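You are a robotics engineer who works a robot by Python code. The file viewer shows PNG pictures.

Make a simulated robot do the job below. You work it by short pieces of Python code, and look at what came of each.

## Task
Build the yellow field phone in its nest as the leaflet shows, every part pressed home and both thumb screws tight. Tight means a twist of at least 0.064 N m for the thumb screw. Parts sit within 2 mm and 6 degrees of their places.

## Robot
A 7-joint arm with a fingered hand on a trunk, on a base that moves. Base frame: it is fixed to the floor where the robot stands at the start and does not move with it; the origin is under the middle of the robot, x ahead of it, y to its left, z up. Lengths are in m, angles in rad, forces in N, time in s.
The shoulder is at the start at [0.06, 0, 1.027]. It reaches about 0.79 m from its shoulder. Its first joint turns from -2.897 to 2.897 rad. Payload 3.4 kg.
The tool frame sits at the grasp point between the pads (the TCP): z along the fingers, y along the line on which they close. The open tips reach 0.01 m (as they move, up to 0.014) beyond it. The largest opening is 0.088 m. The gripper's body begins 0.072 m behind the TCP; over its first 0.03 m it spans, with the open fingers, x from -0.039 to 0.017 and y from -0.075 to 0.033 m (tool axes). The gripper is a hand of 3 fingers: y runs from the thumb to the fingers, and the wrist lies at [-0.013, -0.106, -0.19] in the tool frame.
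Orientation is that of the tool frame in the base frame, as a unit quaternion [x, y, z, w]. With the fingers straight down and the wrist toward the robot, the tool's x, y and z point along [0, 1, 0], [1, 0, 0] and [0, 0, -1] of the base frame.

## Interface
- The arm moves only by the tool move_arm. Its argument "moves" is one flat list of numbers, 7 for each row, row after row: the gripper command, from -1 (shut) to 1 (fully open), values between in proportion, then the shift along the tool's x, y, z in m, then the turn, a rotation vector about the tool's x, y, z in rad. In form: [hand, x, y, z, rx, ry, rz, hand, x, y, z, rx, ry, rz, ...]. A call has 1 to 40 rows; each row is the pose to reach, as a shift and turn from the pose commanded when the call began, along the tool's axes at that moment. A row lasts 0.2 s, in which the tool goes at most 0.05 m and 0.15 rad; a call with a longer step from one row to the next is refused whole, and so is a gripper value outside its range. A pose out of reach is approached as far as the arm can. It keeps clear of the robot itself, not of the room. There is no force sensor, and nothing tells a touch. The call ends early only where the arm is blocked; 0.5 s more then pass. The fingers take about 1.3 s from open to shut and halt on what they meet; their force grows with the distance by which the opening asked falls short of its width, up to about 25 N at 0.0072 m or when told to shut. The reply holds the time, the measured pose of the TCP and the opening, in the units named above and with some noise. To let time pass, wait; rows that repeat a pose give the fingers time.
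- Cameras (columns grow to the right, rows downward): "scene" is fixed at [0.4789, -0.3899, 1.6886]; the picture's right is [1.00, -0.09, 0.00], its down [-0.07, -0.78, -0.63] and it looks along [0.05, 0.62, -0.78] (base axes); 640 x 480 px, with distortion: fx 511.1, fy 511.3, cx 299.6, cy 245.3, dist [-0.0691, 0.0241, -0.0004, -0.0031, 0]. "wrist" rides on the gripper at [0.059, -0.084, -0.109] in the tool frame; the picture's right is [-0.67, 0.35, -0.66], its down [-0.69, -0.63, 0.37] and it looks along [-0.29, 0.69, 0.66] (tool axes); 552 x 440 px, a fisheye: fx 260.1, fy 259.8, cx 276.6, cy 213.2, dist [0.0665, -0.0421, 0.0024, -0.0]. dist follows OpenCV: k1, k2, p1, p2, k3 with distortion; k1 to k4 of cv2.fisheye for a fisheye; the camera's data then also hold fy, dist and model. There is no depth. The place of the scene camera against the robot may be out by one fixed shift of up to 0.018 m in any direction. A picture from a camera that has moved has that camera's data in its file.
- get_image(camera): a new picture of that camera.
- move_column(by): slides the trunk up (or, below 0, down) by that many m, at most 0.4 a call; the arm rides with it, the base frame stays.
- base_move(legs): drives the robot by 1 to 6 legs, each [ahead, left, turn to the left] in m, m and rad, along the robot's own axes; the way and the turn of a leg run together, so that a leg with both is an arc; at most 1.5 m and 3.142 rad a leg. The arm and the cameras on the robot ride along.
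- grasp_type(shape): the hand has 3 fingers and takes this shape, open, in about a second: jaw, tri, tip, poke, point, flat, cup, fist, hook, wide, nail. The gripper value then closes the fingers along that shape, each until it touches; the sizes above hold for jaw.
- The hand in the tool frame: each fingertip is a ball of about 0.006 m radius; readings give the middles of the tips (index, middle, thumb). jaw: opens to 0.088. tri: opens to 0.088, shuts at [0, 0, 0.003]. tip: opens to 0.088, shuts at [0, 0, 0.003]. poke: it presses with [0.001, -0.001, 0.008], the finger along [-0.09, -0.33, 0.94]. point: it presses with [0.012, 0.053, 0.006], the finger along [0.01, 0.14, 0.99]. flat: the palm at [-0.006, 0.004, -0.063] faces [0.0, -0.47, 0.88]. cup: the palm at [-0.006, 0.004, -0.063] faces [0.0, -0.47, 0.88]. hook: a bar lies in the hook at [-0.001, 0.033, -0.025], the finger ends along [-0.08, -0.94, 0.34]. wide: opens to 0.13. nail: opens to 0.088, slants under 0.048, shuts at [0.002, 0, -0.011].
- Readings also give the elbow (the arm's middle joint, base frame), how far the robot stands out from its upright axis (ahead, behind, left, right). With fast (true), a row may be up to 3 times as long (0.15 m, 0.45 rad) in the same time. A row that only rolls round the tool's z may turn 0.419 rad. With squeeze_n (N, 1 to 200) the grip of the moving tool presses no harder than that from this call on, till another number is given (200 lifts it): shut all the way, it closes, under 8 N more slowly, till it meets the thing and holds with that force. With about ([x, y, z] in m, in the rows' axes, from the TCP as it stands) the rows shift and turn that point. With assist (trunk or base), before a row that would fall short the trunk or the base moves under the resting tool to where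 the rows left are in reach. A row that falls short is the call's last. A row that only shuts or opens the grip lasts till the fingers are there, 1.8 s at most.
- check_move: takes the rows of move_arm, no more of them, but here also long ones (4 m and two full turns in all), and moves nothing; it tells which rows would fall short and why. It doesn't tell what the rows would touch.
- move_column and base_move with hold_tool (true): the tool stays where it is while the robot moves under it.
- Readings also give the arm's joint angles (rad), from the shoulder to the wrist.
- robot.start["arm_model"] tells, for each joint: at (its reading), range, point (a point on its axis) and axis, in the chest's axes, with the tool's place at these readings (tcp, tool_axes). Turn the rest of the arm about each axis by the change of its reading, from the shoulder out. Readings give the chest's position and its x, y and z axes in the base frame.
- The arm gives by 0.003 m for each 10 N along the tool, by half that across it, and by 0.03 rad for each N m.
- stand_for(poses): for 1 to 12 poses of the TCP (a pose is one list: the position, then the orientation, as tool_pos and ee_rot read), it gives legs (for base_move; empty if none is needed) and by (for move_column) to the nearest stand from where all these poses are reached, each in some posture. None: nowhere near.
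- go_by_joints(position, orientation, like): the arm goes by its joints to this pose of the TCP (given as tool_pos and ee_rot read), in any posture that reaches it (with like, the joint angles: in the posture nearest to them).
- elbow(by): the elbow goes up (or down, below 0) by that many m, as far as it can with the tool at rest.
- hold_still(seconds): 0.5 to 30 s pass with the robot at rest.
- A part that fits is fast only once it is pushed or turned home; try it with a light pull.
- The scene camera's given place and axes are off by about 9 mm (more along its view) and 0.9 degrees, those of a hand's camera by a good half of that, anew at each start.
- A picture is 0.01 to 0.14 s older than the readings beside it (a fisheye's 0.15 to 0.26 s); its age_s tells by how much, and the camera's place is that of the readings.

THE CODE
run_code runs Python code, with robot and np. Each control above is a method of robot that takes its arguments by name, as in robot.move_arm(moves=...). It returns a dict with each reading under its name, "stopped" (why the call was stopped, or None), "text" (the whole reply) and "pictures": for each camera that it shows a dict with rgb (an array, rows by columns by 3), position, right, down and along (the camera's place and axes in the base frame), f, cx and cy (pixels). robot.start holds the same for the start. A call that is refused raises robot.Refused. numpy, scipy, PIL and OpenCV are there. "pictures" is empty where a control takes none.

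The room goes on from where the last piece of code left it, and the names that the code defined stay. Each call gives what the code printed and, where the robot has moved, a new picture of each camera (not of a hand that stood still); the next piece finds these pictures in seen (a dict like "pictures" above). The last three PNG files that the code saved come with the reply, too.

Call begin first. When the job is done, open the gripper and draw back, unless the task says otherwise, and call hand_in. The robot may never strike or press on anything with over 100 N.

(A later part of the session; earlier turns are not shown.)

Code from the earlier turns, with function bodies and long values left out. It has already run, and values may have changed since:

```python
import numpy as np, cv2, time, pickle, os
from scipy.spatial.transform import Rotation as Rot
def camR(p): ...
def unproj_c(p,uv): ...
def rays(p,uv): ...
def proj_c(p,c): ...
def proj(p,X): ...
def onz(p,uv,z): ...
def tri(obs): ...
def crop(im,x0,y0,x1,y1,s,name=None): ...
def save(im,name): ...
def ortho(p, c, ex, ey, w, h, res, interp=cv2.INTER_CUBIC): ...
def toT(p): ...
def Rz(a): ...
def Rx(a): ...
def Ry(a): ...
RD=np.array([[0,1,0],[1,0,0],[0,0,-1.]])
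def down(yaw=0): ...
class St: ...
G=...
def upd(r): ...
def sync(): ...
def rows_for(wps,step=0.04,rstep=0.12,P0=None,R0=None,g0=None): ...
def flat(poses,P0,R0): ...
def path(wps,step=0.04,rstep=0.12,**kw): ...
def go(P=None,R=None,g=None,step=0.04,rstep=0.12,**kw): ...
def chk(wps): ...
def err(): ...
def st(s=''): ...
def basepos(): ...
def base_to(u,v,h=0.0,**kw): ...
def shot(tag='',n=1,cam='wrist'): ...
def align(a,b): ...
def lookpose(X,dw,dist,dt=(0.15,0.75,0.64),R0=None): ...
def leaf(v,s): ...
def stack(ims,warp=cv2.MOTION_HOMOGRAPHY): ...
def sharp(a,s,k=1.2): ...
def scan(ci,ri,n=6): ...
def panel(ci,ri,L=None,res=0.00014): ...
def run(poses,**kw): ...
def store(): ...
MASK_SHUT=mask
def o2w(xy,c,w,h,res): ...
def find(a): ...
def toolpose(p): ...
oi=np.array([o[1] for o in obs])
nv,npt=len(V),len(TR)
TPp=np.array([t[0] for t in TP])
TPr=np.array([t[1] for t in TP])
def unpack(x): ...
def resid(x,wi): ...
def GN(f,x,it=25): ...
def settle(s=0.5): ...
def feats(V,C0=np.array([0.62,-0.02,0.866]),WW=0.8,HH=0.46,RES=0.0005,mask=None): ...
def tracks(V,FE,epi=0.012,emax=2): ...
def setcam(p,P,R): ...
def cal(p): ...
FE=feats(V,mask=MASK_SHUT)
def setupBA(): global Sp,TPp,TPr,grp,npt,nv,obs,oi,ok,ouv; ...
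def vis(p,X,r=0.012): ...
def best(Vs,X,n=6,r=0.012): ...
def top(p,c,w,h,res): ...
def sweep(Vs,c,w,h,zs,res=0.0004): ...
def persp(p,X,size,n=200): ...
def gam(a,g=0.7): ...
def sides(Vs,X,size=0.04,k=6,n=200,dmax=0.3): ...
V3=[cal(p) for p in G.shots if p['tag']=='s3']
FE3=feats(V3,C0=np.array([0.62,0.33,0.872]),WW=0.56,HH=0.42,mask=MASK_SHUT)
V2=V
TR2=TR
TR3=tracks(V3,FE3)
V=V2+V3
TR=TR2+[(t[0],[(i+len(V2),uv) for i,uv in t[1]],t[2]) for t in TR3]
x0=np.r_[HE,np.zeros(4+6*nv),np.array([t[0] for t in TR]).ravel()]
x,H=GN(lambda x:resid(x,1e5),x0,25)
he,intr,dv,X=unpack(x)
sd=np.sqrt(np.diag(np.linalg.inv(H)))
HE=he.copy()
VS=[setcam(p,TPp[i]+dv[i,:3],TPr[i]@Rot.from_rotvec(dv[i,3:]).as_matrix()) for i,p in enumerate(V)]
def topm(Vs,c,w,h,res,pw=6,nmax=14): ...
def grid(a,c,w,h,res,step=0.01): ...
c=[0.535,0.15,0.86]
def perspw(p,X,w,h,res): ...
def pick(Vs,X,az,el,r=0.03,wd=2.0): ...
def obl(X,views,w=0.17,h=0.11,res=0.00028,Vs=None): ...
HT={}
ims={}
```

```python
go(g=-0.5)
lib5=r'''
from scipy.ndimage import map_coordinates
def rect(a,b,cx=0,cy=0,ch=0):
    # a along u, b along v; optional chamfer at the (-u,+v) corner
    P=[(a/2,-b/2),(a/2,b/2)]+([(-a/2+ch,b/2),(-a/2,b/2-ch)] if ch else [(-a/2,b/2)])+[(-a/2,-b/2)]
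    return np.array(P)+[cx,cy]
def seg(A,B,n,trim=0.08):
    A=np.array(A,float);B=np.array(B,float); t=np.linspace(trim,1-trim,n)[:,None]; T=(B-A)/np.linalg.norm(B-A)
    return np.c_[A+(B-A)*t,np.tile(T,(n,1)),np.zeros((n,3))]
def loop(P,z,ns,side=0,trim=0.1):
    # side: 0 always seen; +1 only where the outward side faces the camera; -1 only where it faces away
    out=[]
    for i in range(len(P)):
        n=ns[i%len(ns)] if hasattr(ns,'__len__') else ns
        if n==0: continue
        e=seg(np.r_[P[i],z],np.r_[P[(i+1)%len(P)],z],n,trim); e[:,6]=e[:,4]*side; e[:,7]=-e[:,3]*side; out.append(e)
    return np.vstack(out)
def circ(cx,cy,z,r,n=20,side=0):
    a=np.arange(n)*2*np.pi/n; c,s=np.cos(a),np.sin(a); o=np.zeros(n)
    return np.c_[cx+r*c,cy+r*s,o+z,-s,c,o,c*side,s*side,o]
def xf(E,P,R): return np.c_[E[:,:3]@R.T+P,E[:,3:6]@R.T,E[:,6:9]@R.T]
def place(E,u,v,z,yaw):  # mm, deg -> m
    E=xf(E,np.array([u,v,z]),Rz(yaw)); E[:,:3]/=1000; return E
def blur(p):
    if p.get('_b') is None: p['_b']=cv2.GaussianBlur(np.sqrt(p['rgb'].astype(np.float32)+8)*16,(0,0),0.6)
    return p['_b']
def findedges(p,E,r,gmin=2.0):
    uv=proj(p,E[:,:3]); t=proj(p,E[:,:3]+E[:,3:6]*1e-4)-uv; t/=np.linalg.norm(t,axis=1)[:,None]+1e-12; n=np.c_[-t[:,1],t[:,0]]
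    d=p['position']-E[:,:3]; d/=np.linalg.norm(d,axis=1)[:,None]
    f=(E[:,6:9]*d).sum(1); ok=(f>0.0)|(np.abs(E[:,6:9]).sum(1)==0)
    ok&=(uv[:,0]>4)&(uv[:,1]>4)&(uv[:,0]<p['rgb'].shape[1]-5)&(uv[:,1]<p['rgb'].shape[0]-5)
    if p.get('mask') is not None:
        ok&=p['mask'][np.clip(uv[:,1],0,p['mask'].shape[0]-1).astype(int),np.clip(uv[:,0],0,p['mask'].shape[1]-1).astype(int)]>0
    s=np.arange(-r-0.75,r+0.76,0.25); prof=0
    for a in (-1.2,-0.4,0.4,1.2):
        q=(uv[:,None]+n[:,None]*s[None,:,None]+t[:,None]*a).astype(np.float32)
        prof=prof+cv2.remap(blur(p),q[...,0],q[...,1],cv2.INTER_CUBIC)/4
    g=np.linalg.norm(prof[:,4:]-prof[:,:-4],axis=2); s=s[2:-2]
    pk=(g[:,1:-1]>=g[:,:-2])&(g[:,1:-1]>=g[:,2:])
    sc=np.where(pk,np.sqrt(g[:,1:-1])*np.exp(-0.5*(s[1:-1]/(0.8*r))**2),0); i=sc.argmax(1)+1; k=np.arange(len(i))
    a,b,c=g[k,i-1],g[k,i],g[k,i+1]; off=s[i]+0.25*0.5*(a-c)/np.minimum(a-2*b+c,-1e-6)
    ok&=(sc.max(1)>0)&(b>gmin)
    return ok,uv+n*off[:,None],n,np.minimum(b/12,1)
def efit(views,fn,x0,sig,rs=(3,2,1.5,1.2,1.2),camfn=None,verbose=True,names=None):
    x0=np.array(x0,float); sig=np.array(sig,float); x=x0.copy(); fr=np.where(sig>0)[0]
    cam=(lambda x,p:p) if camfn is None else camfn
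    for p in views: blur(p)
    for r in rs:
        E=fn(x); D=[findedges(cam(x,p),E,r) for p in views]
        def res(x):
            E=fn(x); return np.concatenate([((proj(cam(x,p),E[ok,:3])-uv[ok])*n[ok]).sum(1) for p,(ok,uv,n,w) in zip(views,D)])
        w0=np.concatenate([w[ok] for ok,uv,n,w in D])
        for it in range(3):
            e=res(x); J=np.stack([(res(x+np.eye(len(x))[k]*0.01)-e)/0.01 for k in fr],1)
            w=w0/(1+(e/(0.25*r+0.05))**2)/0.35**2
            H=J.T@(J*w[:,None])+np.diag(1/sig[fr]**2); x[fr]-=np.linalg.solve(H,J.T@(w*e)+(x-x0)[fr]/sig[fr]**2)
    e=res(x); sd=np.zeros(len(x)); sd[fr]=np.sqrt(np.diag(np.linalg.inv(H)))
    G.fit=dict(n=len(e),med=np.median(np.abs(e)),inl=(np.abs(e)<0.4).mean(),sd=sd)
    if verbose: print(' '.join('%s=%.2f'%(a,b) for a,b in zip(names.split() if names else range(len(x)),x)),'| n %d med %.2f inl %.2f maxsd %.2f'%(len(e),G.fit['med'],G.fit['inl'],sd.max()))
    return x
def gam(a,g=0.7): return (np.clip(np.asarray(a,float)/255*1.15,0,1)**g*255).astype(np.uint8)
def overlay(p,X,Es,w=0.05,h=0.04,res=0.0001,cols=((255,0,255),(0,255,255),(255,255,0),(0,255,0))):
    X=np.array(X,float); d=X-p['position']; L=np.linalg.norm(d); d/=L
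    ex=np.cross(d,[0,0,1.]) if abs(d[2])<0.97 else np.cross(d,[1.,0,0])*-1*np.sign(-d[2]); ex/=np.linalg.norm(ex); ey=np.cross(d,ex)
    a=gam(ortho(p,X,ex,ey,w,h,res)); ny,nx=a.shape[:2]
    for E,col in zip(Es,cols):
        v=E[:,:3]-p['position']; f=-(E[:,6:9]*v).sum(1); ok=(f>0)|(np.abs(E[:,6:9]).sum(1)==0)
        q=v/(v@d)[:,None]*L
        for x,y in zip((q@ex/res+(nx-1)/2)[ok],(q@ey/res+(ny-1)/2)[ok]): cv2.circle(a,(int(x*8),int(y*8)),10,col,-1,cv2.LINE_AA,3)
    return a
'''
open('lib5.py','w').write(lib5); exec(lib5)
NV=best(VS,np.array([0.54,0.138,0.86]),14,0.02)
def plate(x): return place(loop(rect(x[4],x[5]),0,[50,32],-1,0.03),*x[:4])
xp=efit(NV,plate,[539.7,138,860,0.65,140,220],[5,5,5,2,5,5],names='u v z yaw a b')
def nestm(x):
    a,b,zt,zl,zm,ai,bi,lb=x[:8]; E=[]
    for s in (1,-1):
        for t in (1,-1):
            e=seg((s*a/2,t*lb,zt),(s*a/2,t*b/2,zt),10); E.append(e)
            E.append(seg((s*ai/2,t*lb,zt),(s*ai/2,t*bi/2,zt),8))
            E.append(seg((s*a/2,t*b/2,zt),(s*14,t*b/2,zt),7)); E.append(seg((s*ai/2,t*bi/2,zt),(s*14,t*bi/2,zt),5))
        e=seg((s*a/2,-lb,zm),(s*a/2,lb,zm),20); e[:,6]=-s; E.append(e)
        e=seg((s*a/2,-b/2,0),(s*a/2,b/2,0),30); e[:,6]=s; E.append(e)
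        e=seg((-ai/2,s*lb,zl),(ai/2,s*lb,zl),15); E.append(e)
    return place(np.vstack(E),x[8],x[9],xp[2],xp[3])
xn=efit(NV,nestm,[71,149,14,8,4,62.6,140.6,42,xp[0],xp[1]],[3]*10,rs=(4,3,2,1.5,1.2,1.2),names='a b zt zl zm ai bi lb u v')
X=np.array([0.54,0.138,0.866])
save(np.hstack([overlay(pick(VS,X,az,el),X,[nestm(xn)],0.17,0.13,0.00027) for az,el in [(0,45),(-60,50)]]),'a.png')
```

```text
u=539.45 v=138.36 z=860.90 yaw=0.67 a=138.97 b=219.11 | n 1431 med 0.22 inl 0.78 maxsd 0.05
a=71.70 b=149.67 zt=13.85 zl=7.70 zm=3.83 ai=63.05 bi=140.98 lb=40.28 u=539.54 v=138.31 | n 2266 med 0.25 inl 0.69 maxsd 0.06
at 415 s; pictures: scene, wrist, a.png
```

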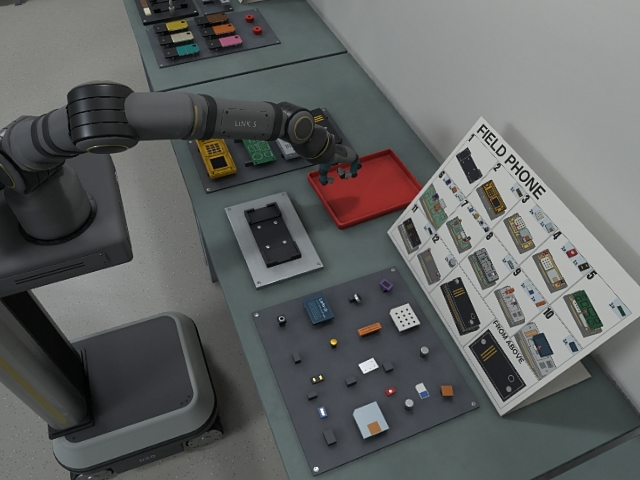

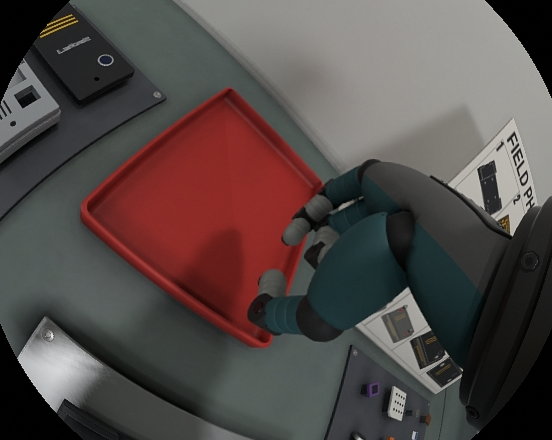

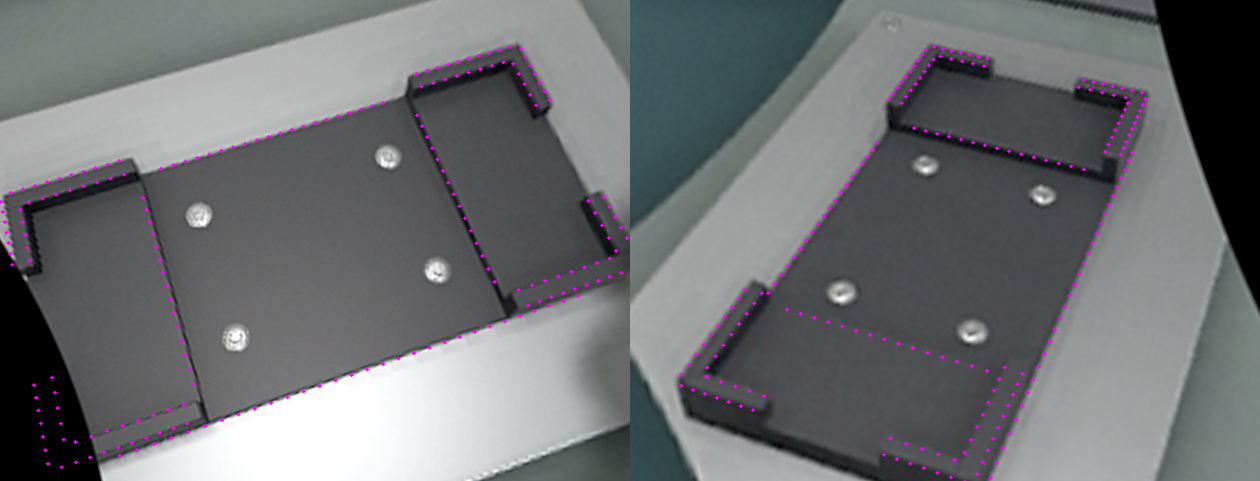

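```python
lib6=r'''
def nudgecam(p,d):
    Rr=Rot.from_rotvec(np.radians(d[3:6])).as_matrix()
    q=setcam(p,p['TP']+np.array(d[:3])/1000,Rr@p['TR']); return q
def loc(p,E,rs=(3,2,1.5,1.2),verbose=False,sp=0.5,sr=0.05):
    blur(p); x=efit([p],lambda x:E,np.zeros(6),[sp]*3+[sr]*3,rs=rs,camfn=lambda x,p:nudgecam(p,x),verbose=verbose,names='du dv dz ru rv rz')
    return nudgecam(p,x)
'''
open('lib6.py','w').write(lib6); exec(lib6)
NV0=best(VS,np.array([0.54,0.138,0.86]),18,0.02)
for it in range(2):
    E=np.vstack([plate(xp),nestm(xn)])
    NV=[loc(p,E) for p in NV0]
    xp=efit(NV,plate,xp,[5,5,5,2,5,5],rs=(1.5,1.2),names='u v z yaw a b')
    xn=efit(NV,nestm,xn,[3]*10,rs=(2,1.5,1.2),names='a b zt zl zm ai bi lb u v')
print(np.mean([(a['TP']-b['TP'])*1e3 for a,b in zip(NV,NV0)],0))
SV=best(VS,np.array([0.49,0.408,0.87]),10,0.02)
def shellrim(x): return place(np.vstack([loop(rect(x[4],x[5]),0,[30,14],-1,0.08),loop(rect(x[6],x[7]),0,[30,14],1*0,0.08)]),*x[:4])
xs=efit(SV,shellrim,[489.5,408,879,0.6,62,140,58,136],[5,5,5,2,3,3,3,3],rs=(4,3,2,1.5,1.2),names='u v z yaw a b ai bi')
def win(x): return place(loop(rect(x[4],x[5]),0,12),*x[:4])
xw=efit(SV,win,[492.5,383,868.3,0.6,33,37],[5,5,5,2,3,3],names='u v z yaw a b')
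def keys(x): return place(np.vstack([loop(rect(x[4],x[5],i*x[6],(j-1.5)*x[7]),0,2,0,0.35) for i in (-1,0,1) for j in range(4)]),*x[:4])
xk=efit(SV,keys,[492.5,433,868.3,0.6,9,7,11,8.8],[5,5,5,2,3,3,1,1],names='u v z yaw a b pu pv')
X=np.array([0.49,0.408,0.873])
save(np.hstack([overlay(pick(VS,X,az,el),X,[shellrim(xs),win(xw),keys(xk)],0.17,0.13,0.00027) for az,el in [(0,70),(-90,50)]]),'a.png')
c=[0.49,0.408,0.8700]; save(grid(gam(sharp(topm(SV,c,0.16,0.08,0.000135,pw=2),4,0.7)),c,0.16,0.08,0.000135),'b.png')
```

```text
u=539.43 v=138.36 z=860.91 yaw=0.68 a=138.99 b=219.04 | n 1647 med 0.10 inl 0.92 maxsd 0.05
a=71.74 b=149.73 zt=13.82 zl=7.82 zm=3.83 ai=63.14 bi=140.93 lb=40.14 u=539.55 v=138.31 | n 2916 med 0.12 inl 0.83 maxsd 0.05
u=539.42 v=138.37 z=860.92 yaw=0.69 a=138.99 b=218.97 | n 1648 med 0.10 inl 0.92 maxsd 0.05
a=71.76 b=149.76 zt=13.79 zl=7.85 zm=3.80 ai=63.16 bi=140.94 lb=40.12 u=539.55 v=138.30 | n 2919 med 0.12 inl 0.83 maxsd 0.05
[-0.0101  0.0465 -0.0382]
u=490.31 v=407.79 z=876.12 yaw=0.70 a=63.58 b=138.88 ai=59.69 bi=135.25 | n 1159 med 0.24 inl 0.64 maxsd 0.09
u=491.82 v=382.53 z=868.29 yaw=0.63 a=33.60 b=37.52 | n 461 med 0.14 inl 0.90 maxsd 0.09
u=492.14 v=433.54 z=868.24 yaw=0.69 a=9.31 b=7.01 pu=10.93 pv=8.83 | n 960 med 0.11 inl 0.89 maxsd 0.06
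at 415 s; pictures: a.png, b.png
```

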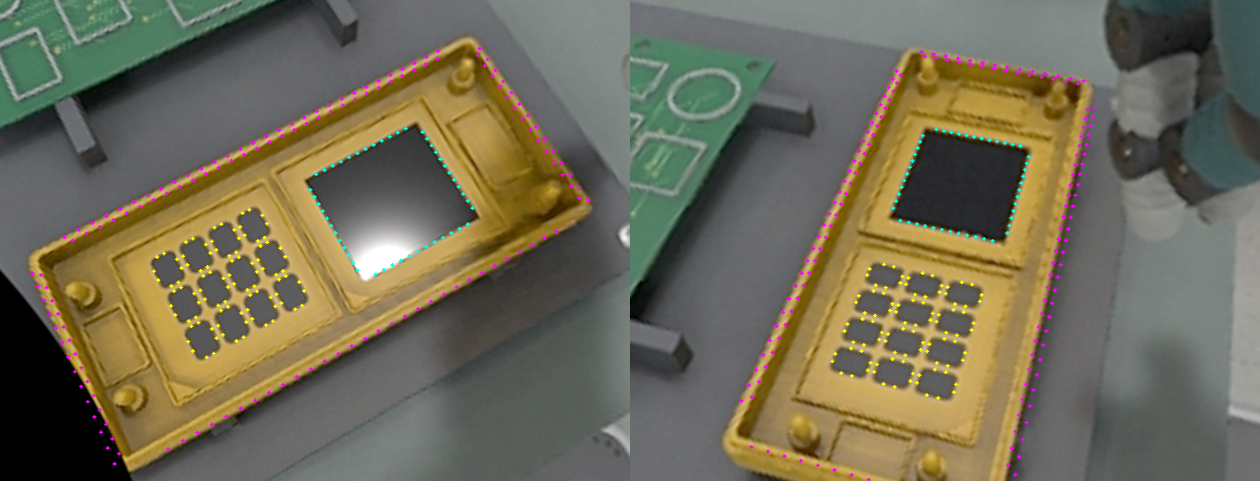

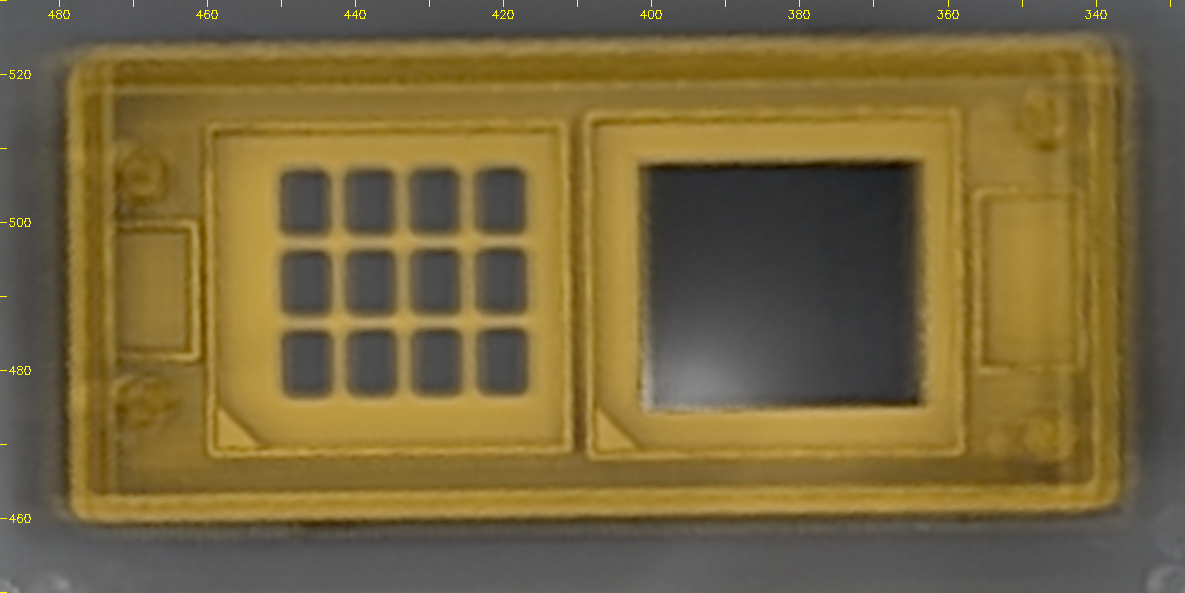

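```python
SV=best(VS,np.array([0.49,0.408,0.87]),12,0.02)
def shellsil(x):
    return place(np.vstack([loop(rect(x[4],x[5]),x[6],[30,14],-1,0.08),loop(rect(x[4],x[5]),0,[30,14],1,0.08)]),*x[:4])
for h in (9,11,13): xs=efit(SV,shellsil,[491.5,408,866,0.65,62,140,h],[5,5,5,2,3,3,3],rs=(3,2,1.5,1.2,1.2),names='u v z yaw a b h')
print(sweep(SV,(0.4915,0.408),0.02,0.07,np.arange(0.872,0.885,0.0003)))
X=np.array([0.49,0.408,0.873])
save(np.hstack([overlay(pick(VS,X,az,el,0.01,0.5),X,[shellsil(xs)],0.17,0.13,0.00027) for az,el in [(0,70),(90,50)]]),'a.png')
save(np.vstack([sides(VS,np.array(c),0.03) for c in [(0.470,0.347,0.873),(0.506,0.469,0.873)]]),'b.png')
```

```text
u=491.46 v=407.55 z=866.93 yaw=0.67 a=62.05 b=140.25 h=8.33 | n 842 med 0.15 inl 0.87 maxsd 0.11
u=491.46 v=407.55 z=866.93 yaw=0.67 a=62.05 b=140.25 h=8.34 | n 841 med 0.15 inl 0.88 maxsd 0.11
u=491.46 v=407.55 z=866.93 yaw=0.67 a=62.05 b=140.25 h=8.34 | n 841 med 0.15 inl 0.88 maxsd 0.11
(np.float64(0.8779999999999993), np.float32(0.31964126))
at 415 s; pictures: a.png, b.png
```

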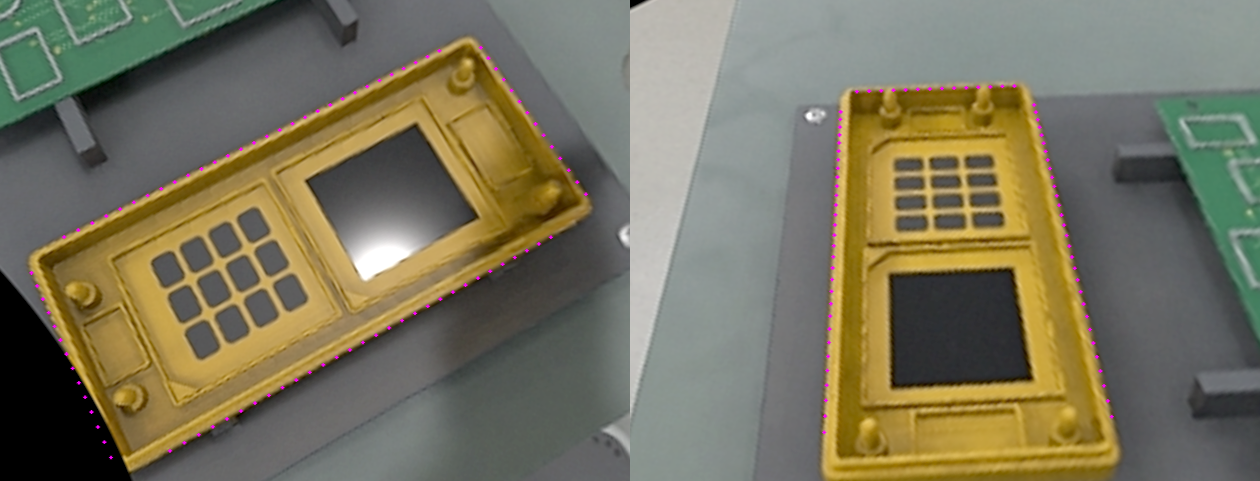

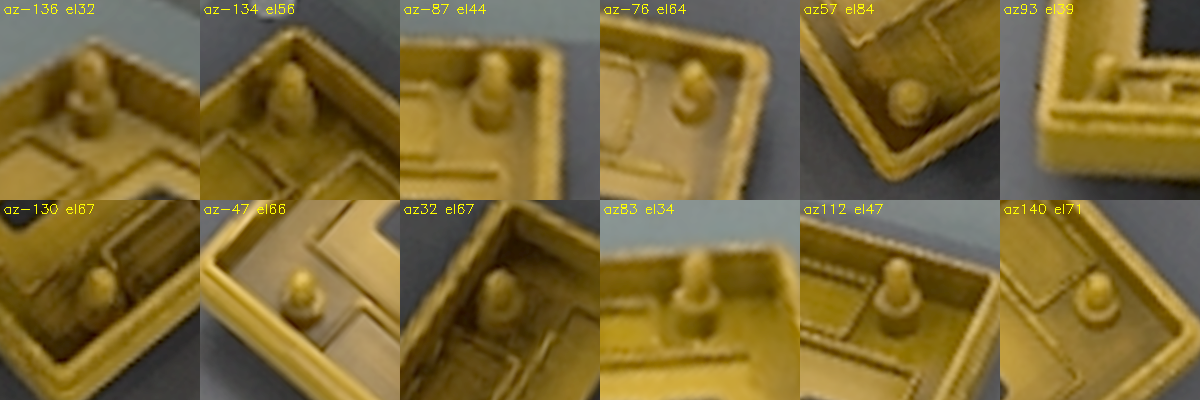

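```python
lib7=r'''
def handmask(p):
    m=np.zeros((440,552),np.uint8); cv2.circle(m,(276,216),270,255,-1)
    T=p['tips']; sh=p.get('shape','jaw')
    def px(t): return proj(p,p['TP']+p['TR']@np.array(t))[0]
    def cap(a,ra,b,rb):
        for s in np.linspace(0,1,14): c=np.array(a)*(1-s)+np.array(b)*s; cv2.circle(m,(int(round(c[0])),int(round(c[1]))),int(round(ra*(1-s)+rb*s)),0,-1)
    cap(px(T[0]),12,(322,207),19); cap((322,207),19,(372,178),20)
    cap(px(T[1]),12,(335,220),20)
    j=px(T[2]+(np.array([0,-0.015,-0.010]) if sh=='nail' else np.array([0,-0.007,-0.013])))
    k=px(T[2]+(np.array([0,-0.017,-0.03]) if sh=='nail' else np.array([0,-0.008,-0.037])))
    cap(px(T[2]),15,j,21); cap(j,21,k,30); cap(k,30,(365,255),50)
    cv2.fillPoly(m,[np.array([(330,215),(365,155),(400,158),(500,215),(552,170),(552,440),(455,440),(450,375),(398,295)],np.int32)],0)
    return m
def look(tag='',n=1,s=0.6):
    settle(s); p=shot(tag,n); p['shape']=G.last['shape']; p=cal(p); p['mask']=handmask(p); return p
def Hof(R): return R@RD.T
def Rv(r): return Rot.from_rotvec(np.radians(r)).as_matrix()
def Rw(x): return Rv([x[3],x[4],0])@Rz(x[5])
def unRw(R):
    T=align(np.array([0,0,1.]),R[:,2]); Y=T.T@R; return np.r_[np.degrees(Rot.from_matrix(T).as_rotvec()[:2]),np.degrees(np.arctan2(Y[1,0],Y[0,0]))]
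def put(E,x):   # part model (mm) at pose x = u v z rx ry yaw
    E=xf(E,np.array(x[:3],float),Rw(x)); E[:,:3]/=1000; return E
def rel_of(x,TP,TR):
    H=Hof(TR); return np.r_[H.T@(np.array(x[:3])-TP*1000),unRw(H.T@Rw(x))]
def world_of(rel,TP,TR):
    H=Hof(TR); return np.r_[TP*1000+H@np.array(rel[:3]),unRw(H@Rw(rel))]
def tool_for(rel,x):
    H=Rw(x)@Rw(rel).T; return (np.array(x[:3])-H@np.array(rel[:3]))/1000,H@RD
def heldE(E,rel,p): return put(E,world_of(rel,p['TP'],p['TR']))
def fitheld(p,E,rel0,sig=(2,2,1,3,3,4),rs=(4,3,2,1.5,1.2,1.2),verbose=True):
    return efit([p],lambda x:heldE(E,x,p),rel0,sig,rs=rs,verbose=verbose,names='rel_u v z rx ry yaw')
def occlude(p,pts,grow=3):
    m=p['mask'].copy(); uv=proj(p,pts).astype(np.int32); h=cv2.convexHull(uv)
    cv2.fillConvexPoly(m,h,0); cv2.polylines(m,[h],True,0,2*grow+1); q=dict(p); q['mask']=m; return q
def bias(p):
    # true tool pose (from the picture) against the command
    return p['TP']-p['Pc'], p['TR']@p['Rc'].T
def cmd_for(P,R,b): return P-b[0], b[1].T@R
def pb(b): print('bias mm',(b[0]*1000).round(2),'deg',np.degrees(Rot.from_matrix(b[1]).as_rotvec()).round(2))
def gfor(w): return w/0.044-1
def local(E,x):  # world model (m) -> part frame (mm)
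    E=E.copy(); E[:,:3]*=1000; R=Rw(x); return xf(E,-R.T@np.array(x[:3],float),R.T)
def tipsmm(): return (np.array(G.last['fingertips'])*1000).round(1).tolist()
'''
open('lib7.py','w').write(lib7); exec(lib7)
NESTE=np.vstack([plate(xp),nestm(xn)]); NEST=np.array([539.53,138.32,868.8,0,0,0.68])
XSHELL=np.array([491.46,407.55,866.0,0,0,0.67])
SHELL=local(np.vstack([shellsil(xs),win(xw),keys(xk)]),XSHELL)
go([0.6,0.3,0.97],down(0)); upd(robot.grasp_type(shape='jaw')); G.grip=1
go([0.4915,0.4085,0.93],down(0.67),g=0.85); go([0.4915,0.4085,0.892])
p=look('shell'); q=loc(p,put(SHELL,XSHELL),verbose=True); b=bias(q); pb(b); st(); print(tipsmm())
a=p['rgb'].copy(); a[p['mask']==0]//=2
save(np.hstack([gam(a),overlay(q,XSHELL[:3]/1000,[put(SHELL,XSHELL)],0.16,0.11,0.00025)]),'a.png')
```

```text
du=0.05 dv=-0.43 dz=-0.19 ru=-0.02 rv=0.01 rz=0.01 | n 175 med 0.10 inl 0.86 maxsd 0.11
bias mm [-2.09  2.64 -0.17] deg [-0.08 -0.18 -0.06]
 P [0.4895 0.4116 0.8922] err mm [-2.   3.1  0.2] deg [-0.02 -0.16 -0.11] gap 0.0818 q [ 0.41  0.38  0.92  2.43 -1.9   0.54  2.14]
[[5.2, 47.0, 2.6], [-9.9, 47.3, 2.8], [0.2, -47.0, 2.5]]
at 421 s; pictures: scene, wrist, a.png
```

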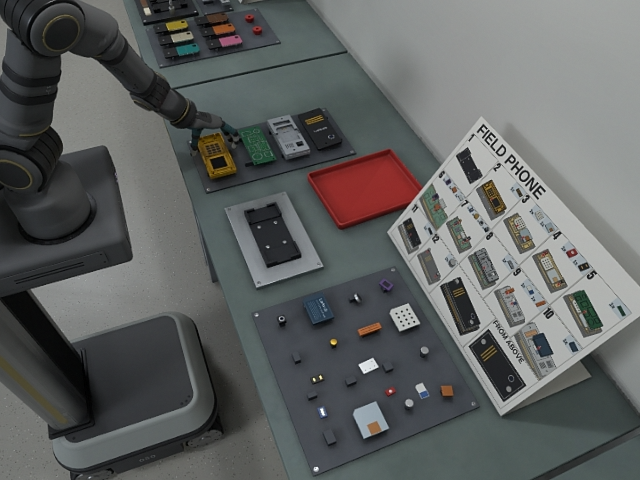

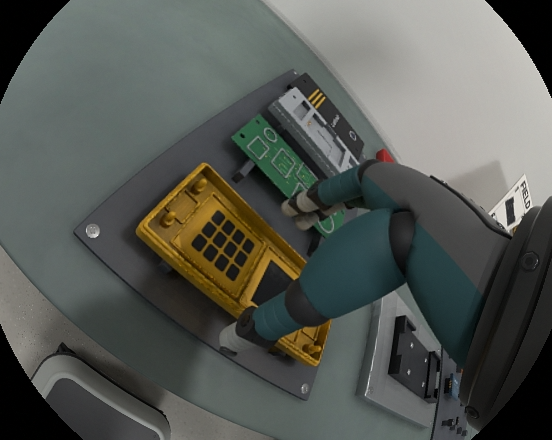

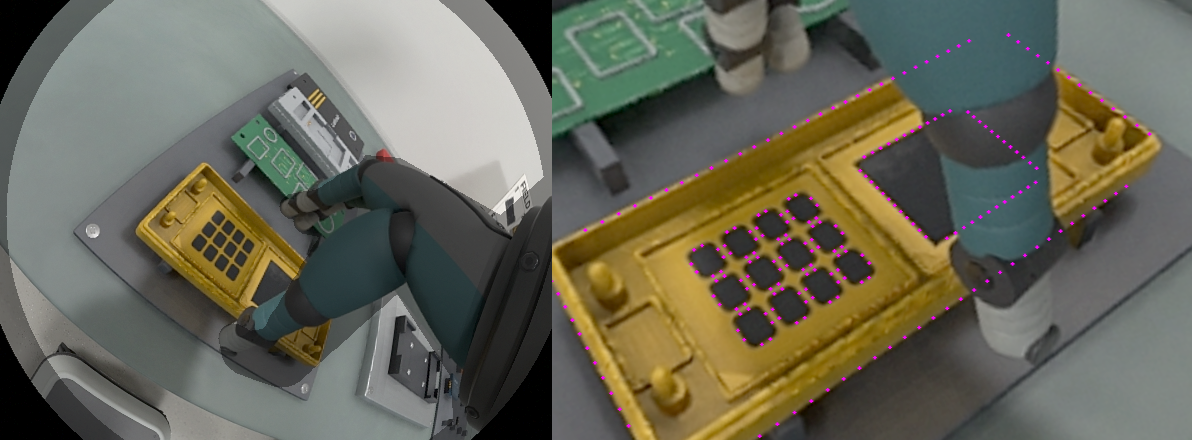

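```python
lib8=r'''
def rebase(q): G.Pc=q['TP'].copy(); G.Rc=q['TR'].copy()
def handmask(p):
    m=np.zeros((440,552),np.uint8); cv2.circle(m,(276,216),270,255,-1)
    T=p['tips']; sh=p.get('shape','jaw')
    def px(t): return proj(p,p['TP']+p['TR']@np.array(t))[0]
    def cap(a,ra,b,rb):
        for s in np.linspace(0,1,14): c=np.array(a)*(1-s)+np.array(b)*s; cv2.circle(m,(int(round(c[0])),int(round(c[1]))),int(round(ra*(1-s)+rb*s)),0,-1)
    cap(px(T[0]),12,(322,207),19); cap((322,207),19,(372,178),20)
    cap(px(T[1]),12,(335,220),20)
    o=np.clip((-T[2][1]-0.015)/0.032,0,1)
    nl=sh=='nail' and T[2][2]<-0.006
    j=px(T[2]+(np.array([0,-0.015,-0.010]) if nl else np.array([0,-0.007+0.009*o,-0.013])))
    k=px(T[2]+(np.array([0,-0.017,-0.03]) if nl else np.array([0,-0.008+0.016*o,-0.037])))
    cap(px(T[2]),15,j,22); cap(j,22,k,30); cap(k,30,(360,255),50)
    cv2.fillPoly(m,[np.array([(330,215),(365,155),(400,158),(500,215),(552,170),(552,440),(455,440),(450,375),(398,295)],np.int32)],0)
    return m
'''
open('lib8.py','w').write(lib8); exec(lib8)
rebase(q)
go([0.4915,0.4085,0.8742],down(0.67),g=0.72,step=0.008)
p=look('shell'); q=loc(p,put(SHELL,XSHELL),verbose=True); pb(bias(q)); rel0=rel_of(XSHELL,q['TP'],q['TR']); print(rel0)
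go(g=-1,squeeze_n=8); p=look('shell'); st(); print(tipsmm()); rel=fitheld(p,SHELL,rel0)
go(G.Pc+[0,0,0.02],step=0.006); p=look('shell'); st(); print(tipsmm()); rel=fitheld(p,SHELL,rel)
save(overlay(p,world_of(rel,p['TP'],p['TR'])[:3]/1000,[heldE(SHELL,rel,p)],0.16,0.11,0.00025),'a.png')
```

```text
du=-0.51 dv=-0.14 dz=-0.23 ru=-0.00 rv=0.00 rz=-0.03 | n 164 med 0.12 inl 0.91 maxsd 0.08
bias mm [ 0.2  -0.95 -0.53] deg [-0.04 -0.16 -0.07]
[-0.2602  0.011  -7.6667  0.0379  0.157   0.0672]
 P [0.4927 0.4076 0.8736] err mm [ 1.2 -0.9 -0.6] deg [-0.02 -0.16 -0.11] gap 0.0638 q [ 0.4   0.48  0.88  2.42 -2.03  0.6   2.21]
[[5.2, 38.3, 4.9], [-8.9, 34.9, 2.1], [0.8, -34.9, 3.0]]
rel_u=0.69 v=0.32 z=-7.53 rx=0.09 ry=0.16 yaw=-1.75 | n 166 med 0.12 inl 0.93 maxsd 0.17
 P [0.4926 0.4075 0.8929] err mm [ 1.1 -1.  -1.3] deg [-0.02 -0.16 -0.11] gap 0.0637 q [ 0.42  0.37  0.91  2.43 -1.9   0.53  2.13]
[[5.2, 38.3, 4.9], [-8.9, 34.9, 2.1], [-1.3, -35.3, 3.2]]
rel_u=0.65 v=-0.16 z=-7.47 rx=0.64 ry=-0.16 yaw=-0.58 | n 165 med 0.10 inl 0.92 maxsd 0.18
at 427 s; pictures: scene, wrist, a.png
```

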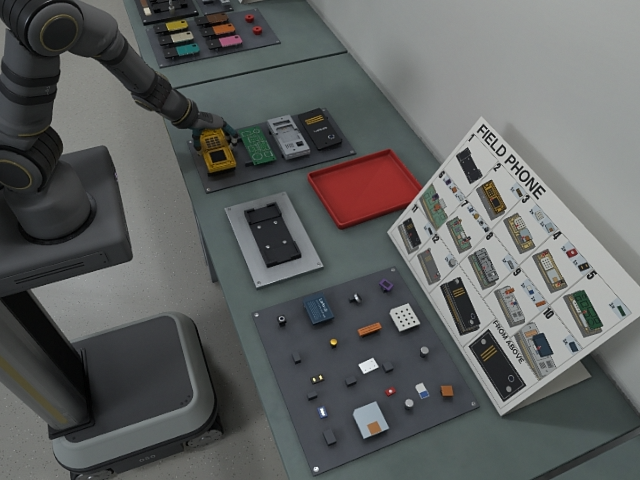

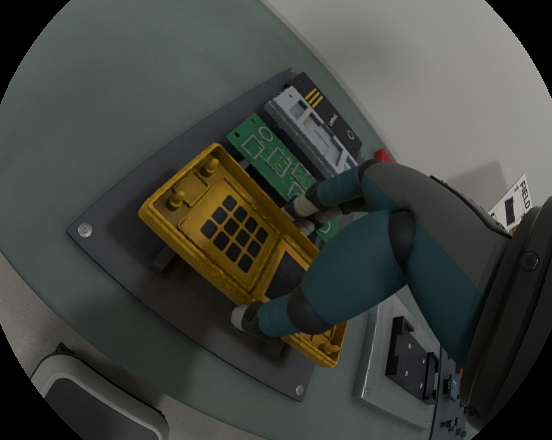

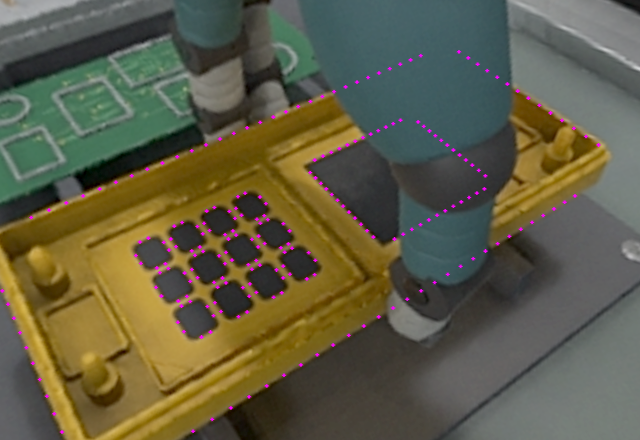

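```python
lib9=r'''
def boxpts(a,b,z0,z1): return np.array([[s*a/2,t*b/2,z,1,0,0,0,0,0] for s in(1,-1) for t in (1,-1) for z in (z0,z1)],float)
def observe(E,hull,static,rel,sig=(2,2,1,3,3,4),verbose=True,n=1):
    p=look('hold',n)
    rel=fitheld(p,E,rel,sig,rs=(3,2,1.5,1.2,1.2),verbose=False); f1=G.fit
    q=loc(occlude(p,heldE(hull,rel,p)[:,:3]),static); f2=G.fit; q['mask']=p['mask']
    if verbose: print('rel',rel.round(2),'n%d i%.2f'%(f1['n'],f1['inl']),'| loc n%d i%.2f'%(f2['n'],f2['inl']),((q['TP']-p['TP'])*1000).round(1))
    return q,rel
def servo(E,hull,static,rel,target,sig=(2,2,1,3,3,4),tol=0.2,atol=0.25,it=4,prior=None):
    for k in range(it):
        q,rel=observe(E,hull,static,rel if prior is None else prior,sig); w=world_of(rel,q['TP'],q['TR']); d=w-target
        print('  off',d.round(2))
        rebase(q)
        if (np.abs(d[:2]).max()<tol and abs(d[2])<0.5 and abs(d[5])<atol and np.abs(d[3:5]).max()<3*atol) or k==it-1: break
        go(*tool_for(rel,target),step=0.01)
    return q,rel
def dz(x,h): x=np.array(x,float); x[2]+=h; return x
'''
open('lib9.py','w').write(lib9); exec(lib9)
HSHELL=boxpts(62,140,0,12)
go(G.Pc+[0,0,0.02],step=0.01)
P,R=tool_for(rel,dz(NEST,35)); go(P,R,step=0.03)
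P,R=tool_for(rel,dz(NEST,9.5)); go(P,R,step=0.01)
q,rel=servo(SHELL,HSHELL,NESTE,rel,dz(NEST,9))
save(overlay(q,NEST[:3]/1000,[heldE(SHELL,rel,q),NESTE],0.24,0.16,0.00025),'a.png')
```

```text
rel [ 0.7   0.4  -7.6   0.38  0.02 -1.83] n166 i0.93 | loc n140 i0.89 [-0.7 -0.5  0.2]
  off [ 1.22 -0.23 -0.42 -0.22  0.54 -1.3 ]
rel [ 0.59 -0.18 -7.59  0.04  0.15 -0.8 ] n166 i0.90 | loc n143 i0.89 [-0.4  0.9  0.1]
  off [ 0.8  -0.47  0.64 -0.33 -0.09  1.24]
rel [ 0.64  0.27 -7.62  0.16  0.07 -1.54] n167 i0.93 | loc n136 i0.88 [-0.3  0.3 -0.5]
  off [-0.45  0.49 -0.68 -0.22 -0.17 -0.52]
rel [ 0.66  0.34 -7.65  0.2   0.07 -1.69] n167 i0.93 | loc n134 i0.90 [-0.1  0.7 -0.1]
  off [-0.26 -0.39  0.07  0.49  0.09 -0.65]
at 436 s; pictures: scene, wrist, a.png
```

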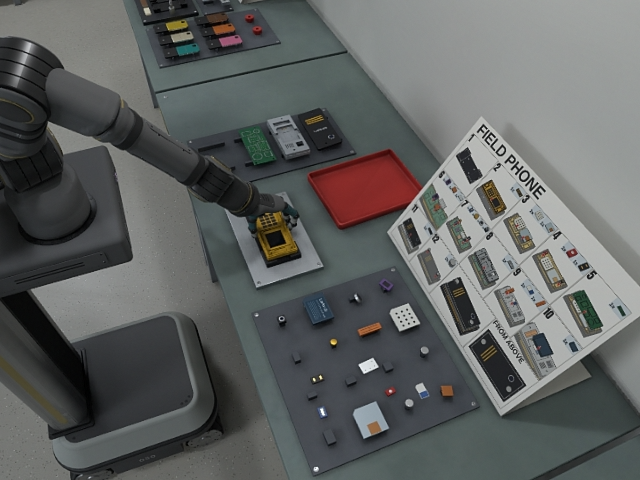

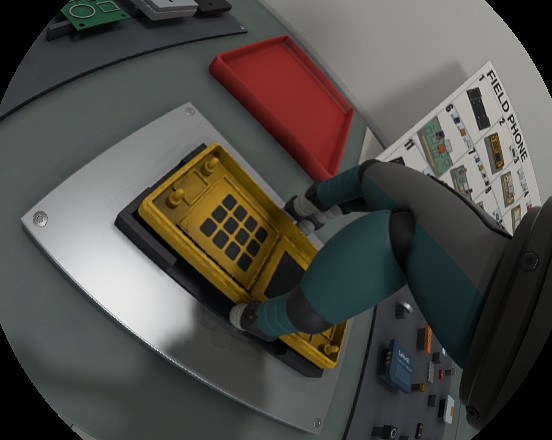

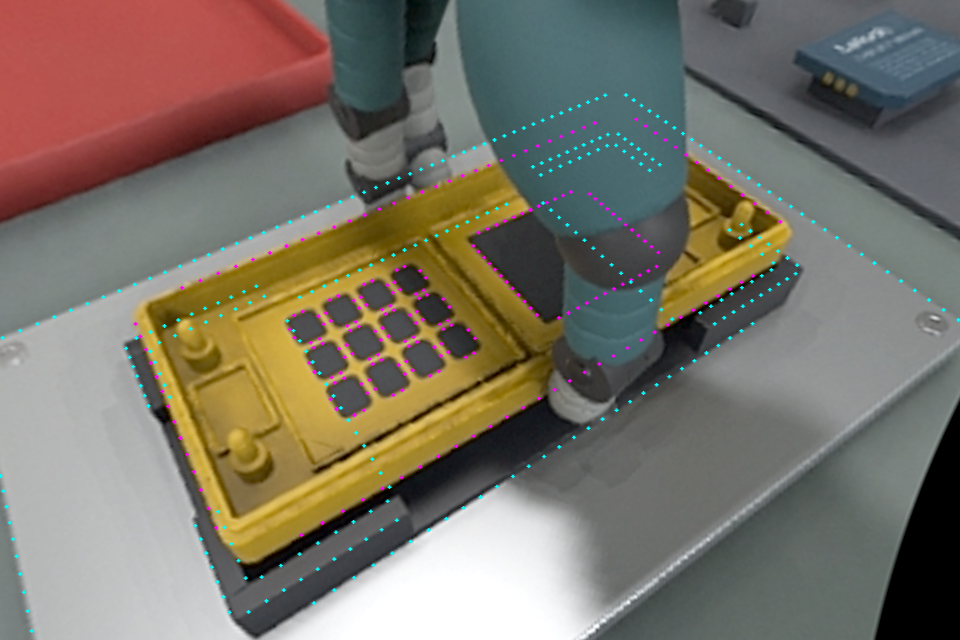

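```python
prev=None
for i in range(7):
    q,rel=observe(SHELL,HSHELL,NESTE,rel); w=world_of(rel,q['TP'],q['TR']); print('   ',(w-dz(NEST,9)).round(2),G.gap,tipsmm())
```

```text
rel [ 0.65  0.34 -7.64  0.2   0.08 -1.69] n167 i0.93 | loc n132 i0.90 [-0.1  0.7 -0.1]
    [-0.27 -0.39  0.06  0.49  0.1  -0.65] 0.0645 [[4.8, 38.1, 4.9], [-8.9, 34.9, 2.1], [0.1, -35.1, 2.8]]
rel [ 0.67  0.23 -7.63  0.11  0.03 -1.53] n167 i0.93 | loc n128 i0.89 [-0.   0.7 -0.1]
    [-0.23 -0.52  0.07  0.4   0.04 -0.48] 0.0646 [[4.8, 38.1, 4.9], [-8.9, 34.9, 2.1], [0.1, -35.1, 2.8]]
rel [ 0.68  0.23 -7.63  0.1   0.05 -1.52] n167 i0.91 | loc n128 i0.90 [-0.   0.7 -0.1]
    [-0.24 -0.53  0.08  0.4   0.06 -0.48] 0.0646 [[4.8, 38.1, 4.9], [-8.9, 34.9, 2.1], [0.1, -35.1, 2.8]]
rel [ 0.68  0.23 -7.63  0.09  0.03 -1.53] n167 i0.93 | loc n129 i0.89 [-0.   0.7 -0.1]
    [-0.23 -0.52  0.06  0.39  0.04 -0.48] 0.0646 [[4.8, 38.1, 4.9], [-8.9, 34.9, 2.1], [0.1, -35.1, 2.8]]
rel [ 0.68  0.23 -7.62  0.09  0.05 -1.52] n167 i0.93 | loc n128 i0.90 [-0.   0.7 -0.1]
    [-0.25 -0.51  0.08  0.39  0.06 -0.48] 0.0646 [[4.8, 38.1, 4.9], [-8.9, 34.9, 2.1], [0.1, -35.1, 2.8]]
rel [ 0.68  0.23 -7.63  0.09  0.03 -1.52] n167 i0.92 | loc n128 i0.89 [-0.   0.7 -0.1]
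    [-0.23 -0.5   0.08  0.38  0.04 -0.47] 0.0646 [[4.8, 38.1, 4.9], [-8.9, 34.9, 2.1], [0.1, -35.1, 2.8]]
rel [ 0.68  0.23 -7.63  0.1   0.04 -1.52] n167 i0.92 | loc n128 i0.90 [-0.1  0.7 -0.1]
    [-0.25 -0.51  0.09  0.39  0.05 -0.48] 0.0646 [[4.8, 38.1, 4.9], [-8.9, 34.9, 2.1], [0.1, -35.1, 2.8]]
at 440 s; pictures: scene, wrist
```

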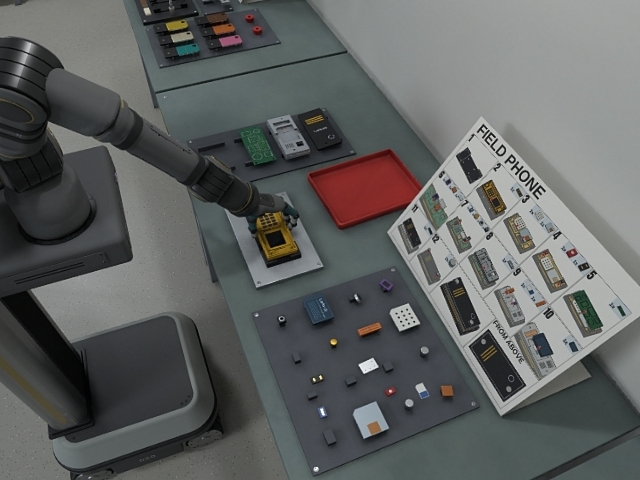

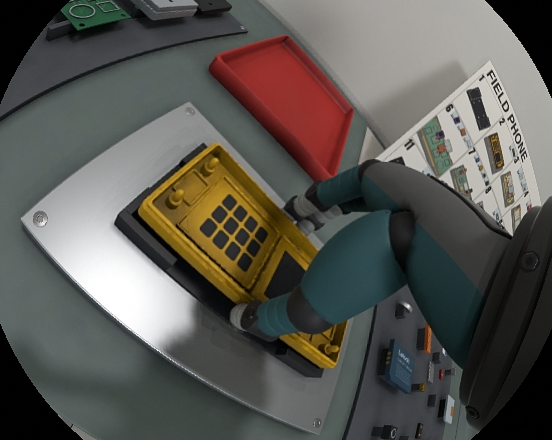

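```python
lib10=r'''
def stepto(E,hull,static,q,rel,target,sig=(2,2,1,3,3,4),gain=1.0,fixtilt=True,step=0.001,ref=None):
    rebase(q); P,R=tool_for(rel,target)
    go(P,R,step=step,rstep=0.005)
    q,rel=observe(E,hull,static,rel,sig); w=world_of(rel,q['TP'],q['TR'])
    print('  at',(w-(target if ref is None else ref)).round(2),'bias',((q['TP']-G.Pc)*1000).round(1))
    return q,rel
'''
open('lib10.py','w').write(lib10); exec(lib10)
for h in (7.2,6.6,4.5):
    q,rel=stepto(SHELL,HSHELL,NESTE,q,rel,dz(NEST,h),ref=NEST)
```

```text
rel [ 0.66  0.24 -7.61  0.1   0.04 -1.53] n167 i0.93 | loc n143 i0.90 [-0.7  0.   0.1]
  at [ 0.31  0.93  7.24 -0.16  0.22 -0.08] bias [0.4 1.  0. ]
rel [ 0.68  0.22 -7.63  0.07  0.07 -1.54] n167 i0.93 | loc n149 i0.90 [-0.7  0.1 -0.2]
  at [ 0.21 -0.88  6.7   0.22 -0.23  0.29] bias [ 0.2 -0.9  0.1]
rel [ 0.78  0.22 -7.7   0.2   0.38 -1.55] n167 i0.86 | loc n141 i0.89 [-0.2  0.4 -0.3]
  at [-0.06 -0.17  4.1  -0.17  0.17  0.25] bias [-0.2 -0.1 -0.3]
at 445 s; pictures: scene, wrist
```

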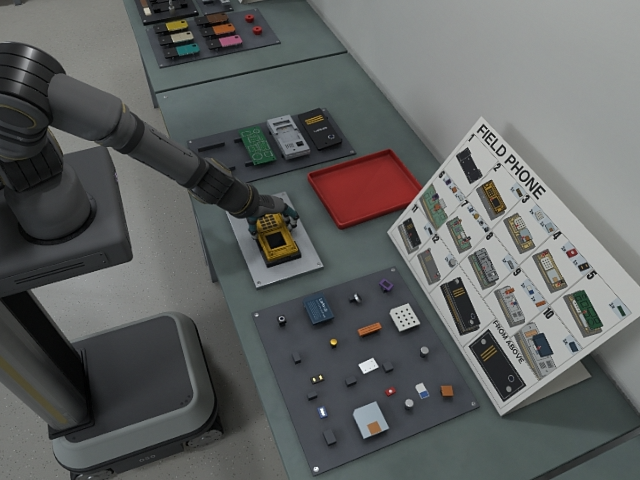

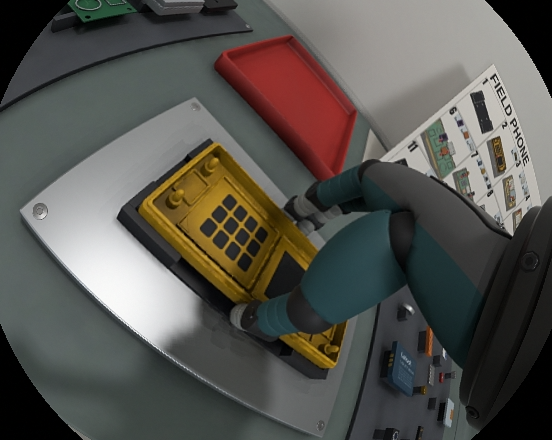

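```python
for d in (2.0,1.5,1.0,1.0):
    go(G.Pc-[0,0,d/1000],step=0.001)
    q,rel=observe(SHELL,HSHELL,NESTE,rel); w=world_of(rel,q['TP'],q['TR'])
    print('  at',(w-NEST).round(2),'bias',((q['TP']-G.Pc)*1000).round(1))
```

```text
rel [ 0.88  0.27 -7.66  0.98  0.32 -1.67] n165 i0.85 | loc n137 i0.91 [-0.1 -0.5  0. ]
  at [-0.26 -0.03  2.86  0.62  0.21  0.11] bias [-0.5 -0.   0.4]
rel [ 0.87 -0.01 -7.75 -0.1   0.29 -1.62] n158 i0.88 | loc n135 i0.90 [-0.2  0.6  0.1]
  at [ 0.08  0.34  0.57 -0.5   0.08  0.13] bias [-0.1  0.6 -0.3]
rel [ 0.84  0.12 -7.56  0.45  0.34 -1.69] n158 i0.91 | loc n136 i0.90 [-0.7  0.5  0.5]
  at [ 0.09  0.37 -0.06  0.09  0.17  0.08] bias [-0.1  0.5 -0.1]
rel [ 0.7   0.19 -7.21  0.41  0.38 -1.67] n158 i0.90 | loc n137 i0.90 [-0.7  0.5  0.5]
  at [ 0.22  0.31 -0.02  0.06  0.17  0.14] bias [0.2 0.4 0.6]
at 450 s; pictures: scene, wrist
```

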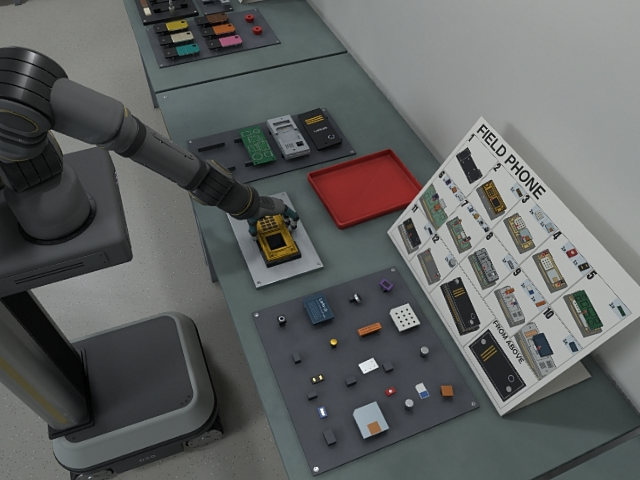

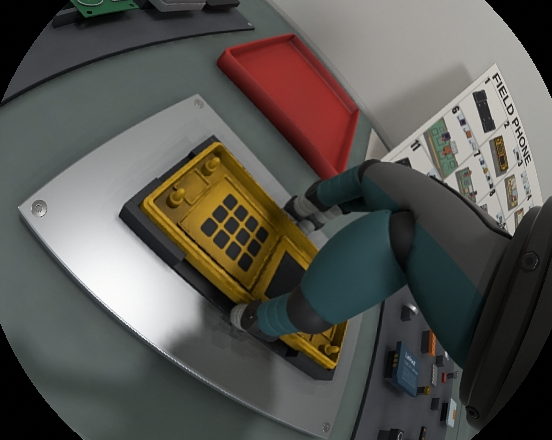

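```python
go(G.Pc+[0,0,0.0006],g=0.75); go(G.Pc+[0,0,0.04],step=0.01)
upd(robot.grasp_type(shape='poke')); G.grip=1; print(G.last['text'])
def N2W(u,v,z=0): return NEST[:3]+Rz(NEST[5])@np.array([u,v,z],float)
p=look('poke'); q=loc(p,NESTE); 
XS=efit([q],lambda x:put(SHELL,x),NEST,[2,2,1,1,1,2],names='u v z rx ry yaw'); print(XS-NEST)
rebase(q)
tgt=N2W(0,-6,2.3)/1000
Pp=tgt+np.array([0.001,-0.001,0.008])
go(Pp+[0,0,0.012],down(0),step=0.01); p=look('poke'); q=loc(p,np.vstack([NESTE,put(SHELL,XS)])); rebase(q)
STAT=np.vstack([plate(xp),put(SHELL,XS)])
for h in (3,1,0,-1,-2,-3,-4,-5,-6):
    go(Pp+[0,0,h/1000],down(0),step=0.002); p=look('poke'); q=loc(p,STAT)
    print(h,'tool',((q['TP']-Pp)*1000).round(2),'lag',((q['TP']-G.Pc)*1000).round(2),'read',((G.P-G.Pc)*1000).round(1),np.degrees(Rot.from_matrix(q['TR']@G.Rc.T).as_rotvec()).round(2),tipsmm()[0])
```

```text
time_s: 454.3
tool_pos: [0.4813, 0.2783, 0.9165]
ee_rot: [0.586, 0.81, 0.0, 0.004]
finger_gap: 0.0
shape: poke
fingertips: [[0.0008, 0.0028, 0.0037], [-0.0078, -0.002, -0.0381], [0.0101, 0.0005, -0.0318]]
joint angles: [1.192, 0.403, 0.759, 2.204, -2.429, -0.105, 1.854]
elbow: [0.1636, 0.2145, 1.3259]
trunk travel left (down, up): [-0.57, 0.02]
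robot x, y, heading: [0.0157, 0.2901, 0.271]
stands out: [0.488, 0.278, 0.278, 0.272]
chest position: [0.0101, 0.2861, 1.0962]
chest axes: [[0.9629, 0.2697, 0.0004], [-0.2697, 0.9629, -0.0002], [-0.0004, 0.0001, 1.0]]
u=539.25 v=138.63 z=868.86 rx=0.28 ry=0.00 yaw=0.81 | n 207 med 0.12 inl 0.89 maxsd 0.22
[-0.2771  0.312   0.063   0.2796  0.0012  0.1294]
3 tool [0.59 0.19 3.41] lag [0.59 0.19 0.41] read [ 0.  -0.6 -0.2] [-0.19  0.24 -0.31] [2.2, -0.2, 1.9]
1 tool [0.28 0.31 1.83] lag [0.28 0.31 0.83] read [-0.2 -0.8  1. ] [-0.18  0.21 -0.33] [1.9, -0.3, 2.7]
0 tool [-0.13  0.42  1.83] lag [-0.13  0.42  1.83] read [-0.2 -0.5  1.9] [-0.19  0.16 -0.35] [2.1, 0.0, 1.4]
-1 tool [-0.44  0.48  2.01] lag [-0.44  0.48  3.01] read [-0.6 -0.5  3. ] [-0.2   0.09 -0.37] [2.3, 0.9, 2.9]
-2 tool [0.11 0.39 1.85] lag [0.11 0.39 3.85] read [-0.  -0.5  3.9] [-0.2   0.03 -0.36] [2.5, -0.2, 2.8]
-3 tool [0.09 0.41 1.97] lag [0.09 0.41 4.97] read [-0.  -0.5  5. ] [-0.25 -0.06 -0.42] [1.9, -0.7, 1.6]
-4 tool [0.35 0.33 1.79] lag [0.35 0.33 5.79] read [1.5 0.8 4.4] [-0.24 -0.09 -0.42] [2.1, -0.4, 1.7]
-5 tool [0.23 0.37 1.79] lag [0.23 0.37 6.79] read [1.4 0.8 5.4] [-0.24 -0.12 -0.43] [2.1, -0.4, 1.7]
-6 tool [0.25 0.32 1.5 ] lag [0.25 0.32 7.5 ] read [1.5 0.8 5.9] [-0.23 -0.19 -0.42] [2.3, -0.8, 2.0]
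at 467 s; pictures: scene, wrist
```

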